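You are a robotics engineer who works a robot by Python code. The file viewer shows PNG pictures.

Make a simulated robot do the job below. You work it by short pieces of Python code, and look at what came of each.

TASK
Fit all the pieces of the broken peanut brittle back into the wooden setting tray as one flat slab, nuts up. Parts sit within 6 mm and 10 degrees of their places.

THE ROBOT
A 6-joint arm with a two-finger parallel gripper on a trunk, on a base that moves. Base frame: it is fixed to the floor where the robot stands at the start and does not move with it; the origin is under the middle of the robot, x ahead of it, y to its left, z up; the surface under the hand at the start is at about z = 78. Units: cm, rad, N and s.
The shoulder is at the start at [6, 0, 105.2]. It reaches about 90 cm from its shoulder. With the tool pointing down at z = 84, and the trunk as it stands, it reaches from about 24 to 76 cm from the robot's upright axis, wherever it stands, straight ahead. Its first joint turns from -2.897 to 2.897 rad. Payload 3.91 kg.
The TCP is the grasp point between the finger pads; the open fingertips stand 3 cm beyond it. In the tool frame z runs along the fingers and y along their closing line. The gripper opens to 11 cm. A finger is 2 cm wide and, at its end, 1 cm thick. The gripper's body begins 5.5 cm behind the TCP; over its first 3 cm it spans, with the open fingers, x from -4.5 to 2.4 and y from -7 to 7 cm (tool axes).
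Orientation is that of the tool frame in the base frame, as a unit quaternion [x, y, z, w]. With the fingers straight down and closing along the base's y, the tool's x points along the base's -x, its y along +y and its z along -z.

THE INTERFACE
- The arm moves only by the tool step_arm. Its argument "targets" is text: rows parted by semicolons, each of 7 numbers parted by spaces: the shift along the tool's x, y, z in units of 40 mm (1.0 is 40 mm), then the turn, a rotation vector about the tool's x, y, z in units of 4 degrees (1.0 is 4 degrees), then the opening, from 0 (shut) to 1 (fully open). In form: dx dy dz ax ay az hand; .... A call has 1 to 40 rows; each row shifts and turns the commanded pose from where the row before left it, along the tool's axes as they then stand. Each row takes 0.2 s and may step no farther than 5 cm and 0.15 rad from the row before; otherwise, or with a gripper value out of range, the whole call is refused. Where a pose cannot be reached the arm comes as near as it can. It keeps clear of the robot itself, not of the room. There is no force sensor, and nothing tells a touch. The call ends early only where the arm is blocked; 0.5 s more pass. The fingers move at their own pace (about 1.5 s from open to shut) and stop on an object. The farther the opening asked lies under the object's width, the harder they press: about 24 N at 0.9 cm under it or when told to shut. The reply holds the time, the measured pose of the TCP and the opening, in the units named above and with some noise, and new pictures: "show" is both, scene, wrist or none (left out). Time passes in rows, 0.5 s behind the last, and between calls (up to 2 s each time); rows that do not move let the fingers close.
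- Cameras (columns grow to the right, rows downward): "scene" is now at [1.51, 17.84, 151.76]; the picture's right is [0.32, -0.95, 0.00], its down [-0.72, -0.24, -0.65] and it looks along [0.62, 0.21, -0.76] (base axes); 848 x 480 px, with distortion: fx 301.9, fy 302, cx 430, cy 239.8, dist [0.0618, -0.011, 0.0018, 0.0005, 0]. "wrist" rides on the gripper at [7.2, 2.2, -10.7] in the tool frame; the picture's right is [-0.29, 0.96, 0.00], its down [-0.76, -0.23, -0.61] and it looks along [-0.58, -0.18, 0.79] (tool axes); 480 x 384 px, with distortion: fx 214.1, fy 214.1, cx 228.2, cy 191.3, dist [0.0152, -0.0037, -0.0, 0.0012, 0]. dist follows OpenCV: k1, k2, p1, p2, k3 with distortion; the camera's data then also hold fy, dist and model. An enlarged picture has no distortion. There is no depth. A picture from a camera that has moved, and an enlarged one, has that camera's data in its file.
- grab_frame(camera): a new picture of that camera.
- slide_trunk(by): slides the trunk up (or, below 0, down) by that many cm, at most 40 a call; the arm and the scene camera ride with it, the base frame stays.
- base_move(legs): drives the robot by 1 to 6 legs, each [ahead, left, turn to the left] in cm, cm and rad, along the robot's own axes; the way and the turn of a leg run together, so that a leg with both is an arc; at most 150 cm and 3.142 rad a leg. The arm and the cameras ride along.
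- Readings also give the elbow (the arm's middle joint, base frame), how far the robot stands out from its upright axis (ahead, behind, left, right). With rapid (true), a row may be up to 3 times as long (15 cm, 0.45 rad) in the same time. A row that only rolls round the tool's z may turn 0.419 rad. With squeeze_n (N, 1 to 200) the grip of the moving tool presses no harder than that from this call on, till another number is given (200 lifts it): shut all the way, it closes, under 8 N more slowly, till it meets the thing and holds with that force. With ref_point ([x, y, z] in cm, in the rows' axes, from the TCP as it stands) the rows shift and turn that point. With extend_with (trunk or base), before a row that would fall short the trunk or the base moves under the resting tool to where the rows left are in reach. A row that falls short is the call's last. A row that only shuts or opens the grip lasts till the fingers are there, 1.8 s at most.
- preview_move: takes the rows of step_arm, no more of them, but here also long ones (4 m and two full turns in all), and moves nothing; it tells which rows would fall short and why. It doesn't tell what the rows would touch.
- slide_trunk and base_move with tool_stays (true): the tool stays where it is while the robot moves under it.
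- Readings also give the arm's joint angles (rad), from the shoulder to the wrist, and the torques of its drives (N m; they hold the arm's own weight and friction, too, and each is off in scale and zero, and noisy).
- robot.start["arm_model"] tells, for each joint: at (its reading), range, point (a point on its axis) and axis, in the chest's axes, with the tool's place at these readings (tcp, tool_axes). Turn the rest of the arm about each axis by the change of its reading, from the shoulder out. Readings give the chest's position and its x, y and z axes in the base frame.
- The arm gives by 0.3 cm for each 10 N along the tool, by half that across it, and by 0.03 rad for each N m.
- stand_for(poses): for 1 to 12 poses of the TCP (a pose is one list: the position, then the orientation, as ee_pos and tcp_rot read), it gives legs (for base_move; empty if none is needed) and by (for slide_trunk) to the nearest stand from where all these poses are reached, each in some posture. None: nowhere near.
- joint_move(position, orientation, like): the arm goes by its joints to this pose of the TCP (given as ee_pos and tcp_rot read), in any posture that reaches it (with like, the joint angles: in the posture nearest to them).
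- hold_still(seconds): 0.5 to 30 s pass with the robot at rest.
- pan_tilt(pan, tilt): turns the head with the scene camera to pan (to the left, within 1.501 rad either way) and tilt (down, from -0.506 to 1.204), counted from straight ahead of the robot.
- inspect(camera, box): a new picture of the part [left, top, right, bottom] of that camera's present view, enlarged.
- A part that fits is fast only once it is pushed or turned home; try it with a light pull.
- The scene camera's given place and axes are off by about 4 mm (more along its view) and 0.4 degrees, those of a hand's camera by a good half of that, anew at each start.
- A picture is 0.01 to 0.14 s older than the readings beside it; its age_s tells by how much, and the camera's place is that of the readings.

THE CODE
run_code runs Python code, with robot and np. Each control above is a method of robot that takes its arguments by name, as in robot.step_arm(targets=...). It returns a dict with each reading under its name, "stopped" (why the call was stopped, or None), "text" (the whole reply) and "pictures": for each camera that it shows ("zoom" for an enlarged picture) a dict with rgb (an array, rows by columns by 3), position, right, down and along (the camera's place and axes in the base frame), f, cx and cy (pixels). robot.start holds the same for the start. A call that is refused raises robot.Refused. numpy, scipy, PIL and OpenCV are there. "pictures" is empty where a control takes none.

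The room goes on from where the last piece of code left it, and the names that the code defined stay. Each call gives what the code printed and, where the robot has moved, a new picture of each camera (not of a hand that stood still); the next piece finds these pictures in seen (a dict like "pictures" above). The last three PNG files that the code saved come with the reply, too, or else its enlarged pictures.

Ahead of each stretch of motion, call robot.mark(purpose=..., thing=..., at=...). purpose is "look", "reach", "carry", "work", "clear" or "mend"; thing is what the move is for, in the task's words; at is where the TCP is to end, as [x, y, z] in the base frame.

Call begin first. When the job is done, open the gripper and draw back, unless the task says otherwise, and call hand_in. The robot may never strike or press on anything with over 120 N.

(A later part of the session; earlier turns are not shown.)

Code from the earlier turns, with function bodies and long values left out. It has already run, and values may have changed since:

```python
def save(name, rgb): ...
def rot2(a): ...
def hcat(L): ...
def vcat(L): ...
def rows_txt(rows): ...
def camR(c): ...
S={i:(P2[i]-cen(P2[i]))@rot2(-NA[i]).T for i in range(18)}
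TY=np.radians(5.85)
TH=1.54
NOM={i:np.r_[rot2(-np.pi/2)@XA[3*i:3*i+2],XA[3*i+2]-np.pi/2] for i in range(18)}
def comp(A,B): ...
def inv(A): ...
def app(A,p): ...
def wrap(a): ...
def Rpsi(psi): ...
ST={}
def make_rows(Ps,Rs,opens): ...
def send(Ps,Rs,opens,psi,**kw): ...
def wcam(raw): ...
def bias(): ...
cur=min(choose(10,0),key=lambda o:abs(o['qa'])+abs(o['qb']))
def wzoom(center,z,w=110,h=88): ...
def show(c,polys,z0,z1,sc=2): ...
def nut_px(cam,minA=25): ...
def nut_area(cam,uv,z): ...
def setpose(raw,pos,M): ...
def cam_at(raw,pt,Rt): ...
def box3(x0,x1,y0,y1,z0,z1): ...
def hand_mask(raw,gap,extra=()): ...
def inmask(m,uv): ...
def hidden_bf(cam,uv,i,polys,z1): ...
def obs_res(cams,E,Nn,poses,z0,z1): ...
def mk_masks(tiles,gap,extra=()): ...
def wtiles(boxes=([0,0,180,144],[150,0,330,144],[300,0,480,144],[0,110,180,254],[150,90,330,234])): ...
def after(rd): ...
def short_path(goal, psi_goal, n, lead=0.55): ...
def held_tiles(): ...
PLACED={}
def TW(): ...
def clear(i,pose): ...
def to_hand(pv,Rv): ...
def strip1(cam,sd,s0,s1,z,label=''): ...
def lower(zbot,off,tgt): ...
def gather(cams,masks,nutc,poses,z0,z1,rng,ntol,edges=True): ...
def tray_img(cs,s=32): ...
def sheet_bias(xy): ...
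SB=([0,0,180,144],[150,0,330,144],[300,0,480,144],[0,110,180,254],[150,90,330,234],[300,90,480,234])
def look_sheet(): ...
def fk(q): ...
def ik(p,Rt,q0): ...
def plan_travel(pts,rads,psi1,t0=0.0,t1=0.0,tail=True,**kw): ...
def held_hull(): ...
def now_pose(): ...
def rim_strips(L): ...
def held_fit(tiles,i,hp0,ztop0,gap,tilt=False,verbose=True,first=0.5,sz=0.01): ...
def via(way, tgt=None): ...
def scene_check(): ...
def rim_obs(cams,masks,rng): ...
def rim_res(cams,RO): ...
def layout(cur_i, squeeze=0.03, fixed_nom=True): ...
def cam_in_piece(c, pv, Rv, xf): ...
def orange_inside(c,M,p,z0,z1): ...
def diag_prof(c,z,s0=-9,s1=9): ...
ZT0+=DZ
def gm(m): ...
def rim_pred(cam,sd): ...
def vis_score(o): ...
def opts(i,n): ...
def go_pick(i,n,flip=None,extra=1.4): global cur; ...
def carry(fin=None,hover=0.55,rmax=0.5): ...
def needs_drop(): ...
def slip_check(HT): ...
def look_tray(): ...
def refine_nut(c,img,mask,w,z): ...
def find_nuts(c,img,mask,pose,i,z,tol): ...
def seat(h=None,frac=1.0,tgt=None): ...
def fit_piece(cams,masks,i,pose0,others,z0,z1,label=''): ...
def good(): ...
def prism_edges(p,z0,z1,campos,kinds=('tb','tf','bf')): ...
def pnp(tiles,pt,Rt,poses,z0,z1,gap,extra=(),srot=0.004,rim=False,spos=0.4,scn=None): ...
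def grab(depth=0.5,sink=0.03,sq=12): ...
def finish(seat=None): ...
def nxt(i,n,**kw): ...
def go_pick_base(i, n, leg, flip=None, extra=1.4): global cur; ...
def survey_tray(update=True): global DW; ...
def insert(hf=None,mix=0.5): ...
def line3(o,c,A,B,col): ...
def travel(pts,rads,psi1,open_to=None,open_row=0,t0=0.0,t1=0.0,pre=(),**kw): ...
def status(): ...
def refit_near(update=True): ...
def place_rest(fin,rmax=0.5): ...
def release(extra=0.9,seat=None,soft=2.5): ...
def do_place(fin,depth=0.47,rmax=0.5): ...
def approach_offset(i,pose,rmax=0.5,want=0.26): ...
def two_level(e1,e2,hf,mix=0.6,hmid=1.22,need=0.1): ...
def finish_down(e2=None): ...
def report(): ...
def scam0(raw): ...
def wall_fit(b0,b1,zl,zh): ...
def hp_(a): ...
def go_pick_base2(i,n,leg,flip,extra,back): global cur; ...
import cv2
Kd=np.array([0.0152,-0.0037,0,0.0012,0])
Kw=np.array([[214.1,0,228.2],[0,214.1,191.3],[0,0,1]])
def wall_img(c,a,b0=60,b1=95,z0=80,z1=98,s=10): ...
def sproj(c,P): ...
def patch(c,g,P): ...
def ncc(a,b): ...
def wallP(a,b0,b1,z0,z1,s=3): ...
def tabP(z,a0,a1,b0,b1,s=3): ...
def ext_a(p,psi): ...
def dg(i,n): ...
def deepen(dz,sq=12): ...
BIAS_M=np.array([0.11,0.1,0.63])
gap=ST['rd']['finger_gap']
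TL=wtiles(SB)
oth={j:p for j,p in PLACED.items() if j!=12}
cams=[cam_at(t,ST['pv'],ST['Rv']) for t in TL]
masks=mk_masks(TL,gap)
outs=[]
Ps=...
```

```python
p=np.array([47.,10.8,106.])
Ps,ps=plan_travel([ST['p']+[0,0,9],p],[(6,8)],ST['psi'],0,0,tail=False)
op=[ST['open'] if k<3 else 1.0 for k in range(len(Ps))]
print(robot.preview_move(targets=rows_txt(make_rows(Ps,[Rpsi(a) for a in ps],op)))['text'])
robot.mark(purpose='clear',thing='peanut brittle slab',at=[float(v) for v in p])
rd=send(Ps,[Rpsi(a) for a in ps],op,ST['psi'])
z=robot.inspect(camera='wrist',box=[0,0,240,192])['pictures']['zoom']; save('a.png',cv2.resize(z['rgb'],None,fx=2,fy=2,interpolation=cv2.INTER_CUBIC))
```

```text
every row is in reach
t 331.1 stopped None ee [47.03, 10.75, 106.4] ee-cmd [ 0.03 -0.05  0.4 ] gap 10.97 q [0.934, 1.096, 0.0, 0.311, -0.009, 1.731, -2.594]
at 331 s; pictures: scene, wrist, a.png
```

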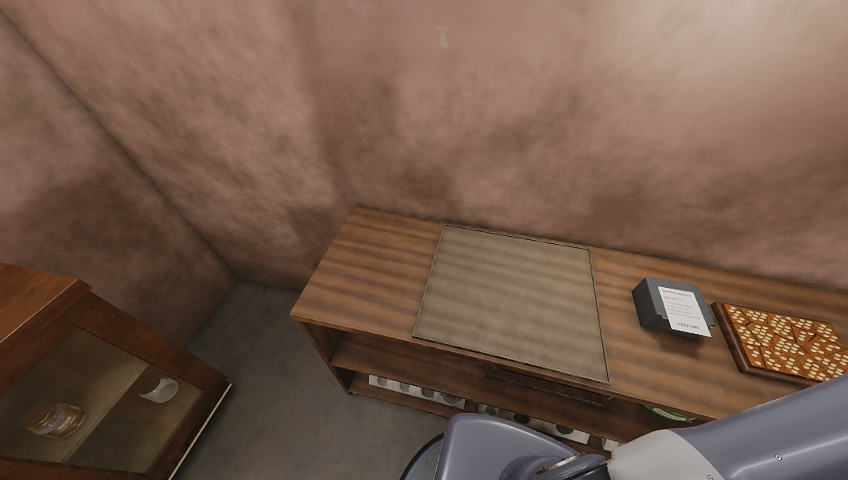

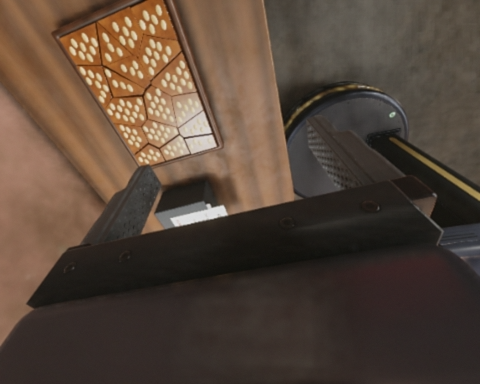

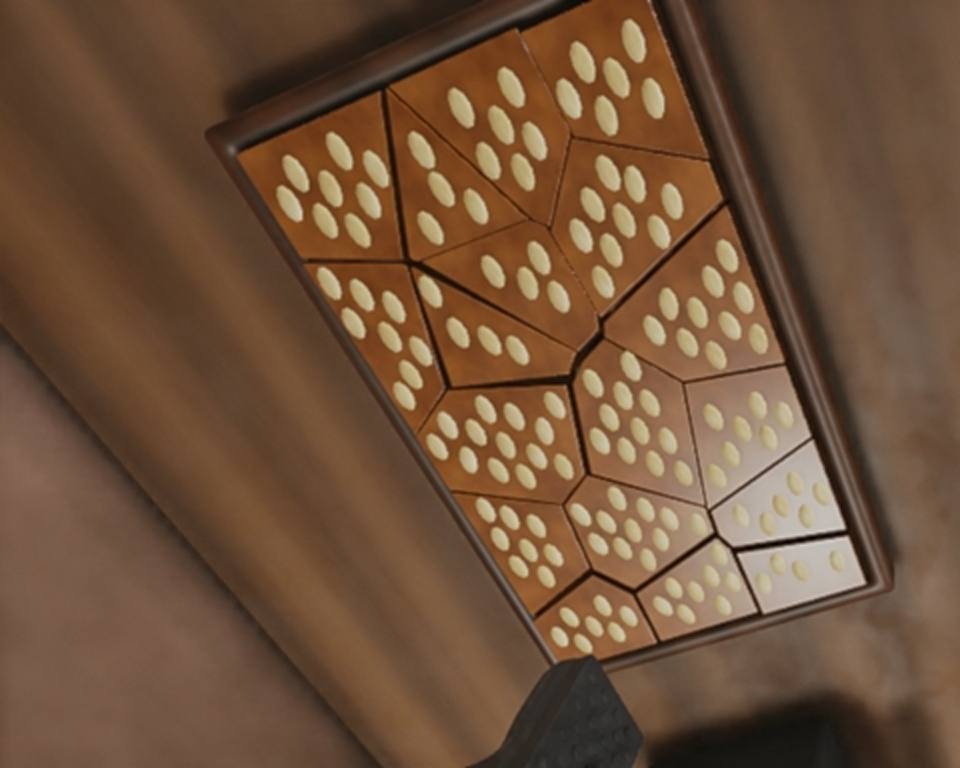

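```python
cs=survey_tray(); status()
WT=wtiles(([40,0,150,88],[100,0,210,88],[70,50,180,138],[120,50,230,138],[110,100,220,188]))
gap=ST['rd']['finger_gap']
pv,Rv=pnp(WT,ST['p']+BIAS_M,ST['R'],PLACED,ZT0,ZT0+TH,gap,spos=0.5)
wc=[cam_at(t,pv,Rv) for t in WT]; wm=mk_masks(WT,gap)
print('id  off mm  turn deg | scene-wrist mm | dz mm')
for j in sorted(PLACED):
    ow=fit_piece(wc,wm,j,PLACED[j],PLACED,ZT0,ZT0+TH)
    d=comp(inv(TW()),PLACED[j])-NOM[j]; d[2]=wrap(d[2]); dw=ow['pose']-PLACED[j]
    P=np.r_[PLACED[j][:2],ZT0+TH]; los=lambda c:(P-c['position'])[:2]/(c['position'][2]-P[2]); L=los(wc[0])-los(cs[0])
    cor=np.abs(np.linalg.norm(app(comp(inv(TW()),PLACED[j]),S[j])-app(NOM[j],S[j]),axis=1)).max()
    print(j,round(10*np.linalg.norm(d[:2]),1),round(np.degrees(d[2]),1),'corner',round(10*cor,1),'|',np.round(10*dw[:2],2),ow['nuts'],ow['inl'],ow['n'],'|',round(10*dw[:2]@L/(L@L),2))
save('a.png',tray_img(cs,40)); save('b.png',cs[1]['rgb'] if 'rgb' in cs[1] else ST['dbg'])
```

```text
scene shift [ 0.002 -0.009]
 tray 13 moved [ 0.015 -0.08   0.05 ] 0 4 4 False
 tray 12 moved [ 0.016 -0.019 -0.005] 6 53 48 True
 gaps 12 {0: 0.313, 3: 0.202, 'rim1': 0.155, 'rim2': 0.125}
{10: [-0.15, -0.14, 0.0], 13: [-0.06, -0.0, -0.0], 4: [-0.01, -0.11, -0.0], 6: [-0.18, -0.24, 0.0], 9: [0.01, -0.11, 0.01], 5: [-0.07, -0.32, 0.01], 15: [-0.04, -0.08, 0.0], 2: [0.04, -0.14, 0.01], 17: [-0.08, -0.27, 0.05], 8: [0.01, -0.22, 0.0], 1: [-0.08, -0.14, -0.0], 14: [-0.01, -0.14, -0.0], 7: [0.0, -0.29, 0.01], 11: [0.02, -0.27, 0.01], 16: [0.13, -0.12, -0.0], 0: [-0.03, -0.18, -0.0], 3: [0.05, -0.18, 0.01], 12: [-0.01, -0.01, -0.0]}
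 pnp d [ 0.055  0.023 -0.022] [-0.0079  0.0011 -0.0021] nuts 234 n 969 inl 944 med 0.005 sd [0.018 0.018 0.016] ids [0, 1, 2, 3, 4, 5, 6, 7, 8, 9, 10, 11, 12, 13, 14, 15, 16, 17]
id  off mm  turn deg | scene-wrist mm | dz mm
0 1.8 -0.2 corner 1.9 | [-0.5  -0.11] 7 14 21 | 0.06
1 1.7 -0.0 corner 1.7 | [0.02 0.01] 23 88 88 | 0.0
2 1.5 0.8 corner 1.8 | [ 0.02 -0.  ] 12 56 56 | -0.01
3 1.9 0.4 corner 2.0 | [0.05 0.09] 6 21 21 | 0.05
4 1.1 -0.2 corner 1.2 | [ 0.04 -0.04] 9 44 44 | -0.05
5 3.3 0.4 corner 3.5 | [-0.03  0.01] 16 94 97 | 0.02
6 3.0 0.0 corner 3.0 | [0.02 0.25] 9 41 42 | 0.21
7 2.9 0.5 corner 3.1 | [-0.    0.03] 15 63 63 | 0.03
8 2.2 0.1 corner 2.3 | [-0.01 -0.05] 30 98 98 | -0.04
9 1.1 0.4 corner 1.4 | [-0.1  -0.05] 18 56 56 | -0.0
10 2.0 0.2 corner 2.1 | [ 0.01 -0.06] 11 55 58 | -0.06
11 2.7 0.7 corner 3.2 | [0.02 0.05] 17 61 62 | 0.03
12 0.2 -0.0 corner 0.2 | [-0.5   0.08] 2 4 6 | 0.18
13 0.6 -0.2 corner 0.7 | [ 0.07 -0.01] 8 35 38 | -0.03
14 1.4 -0.1 corner 1.4 | [-0.03  0.06] 11 37 37 | 0.05
15 0.9 0.1 corner 0.9 | [0.01 0.01] 18 85 86 | 0.01
16 1.8 -0.3 corner 1.9 | [-0.03  0.06] 5 24 24 | 0.05
17 2.8 3.1 corner 4.6 | [ 0.01 -0.01] 11 68 68 | -0.01
at 331 s; pictures: a.png, b.png
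```

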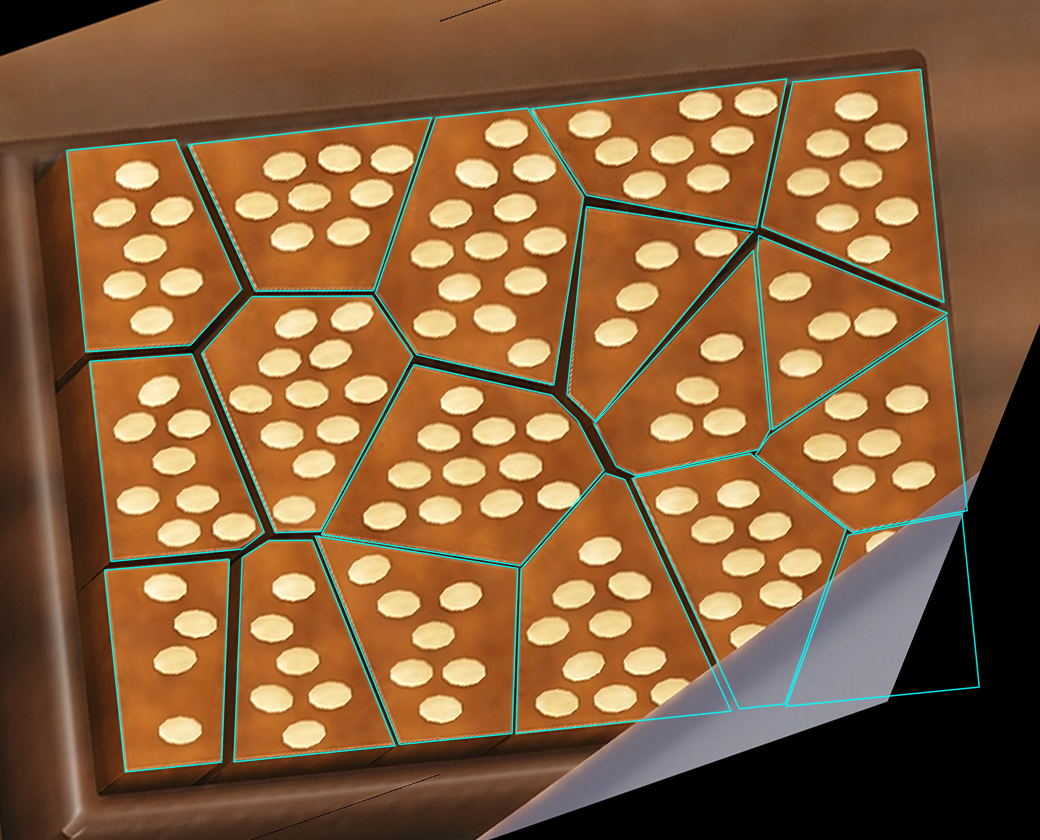

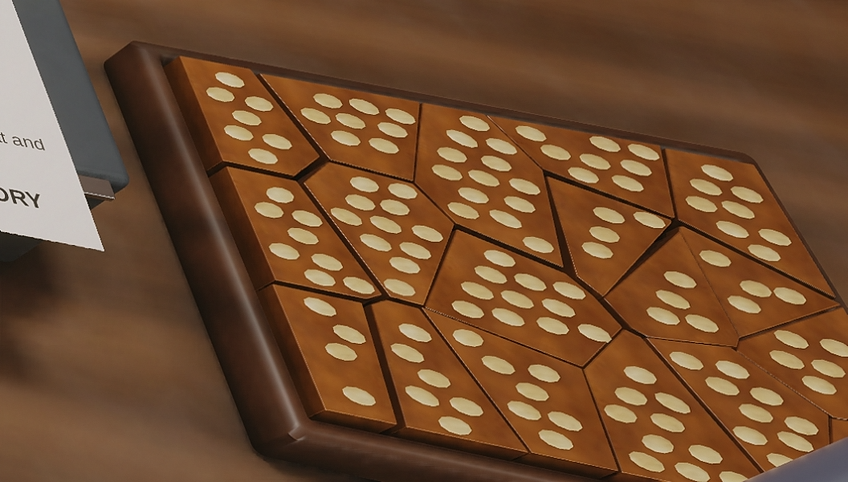

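Request:
hand_in()

```text
Handed in.
```

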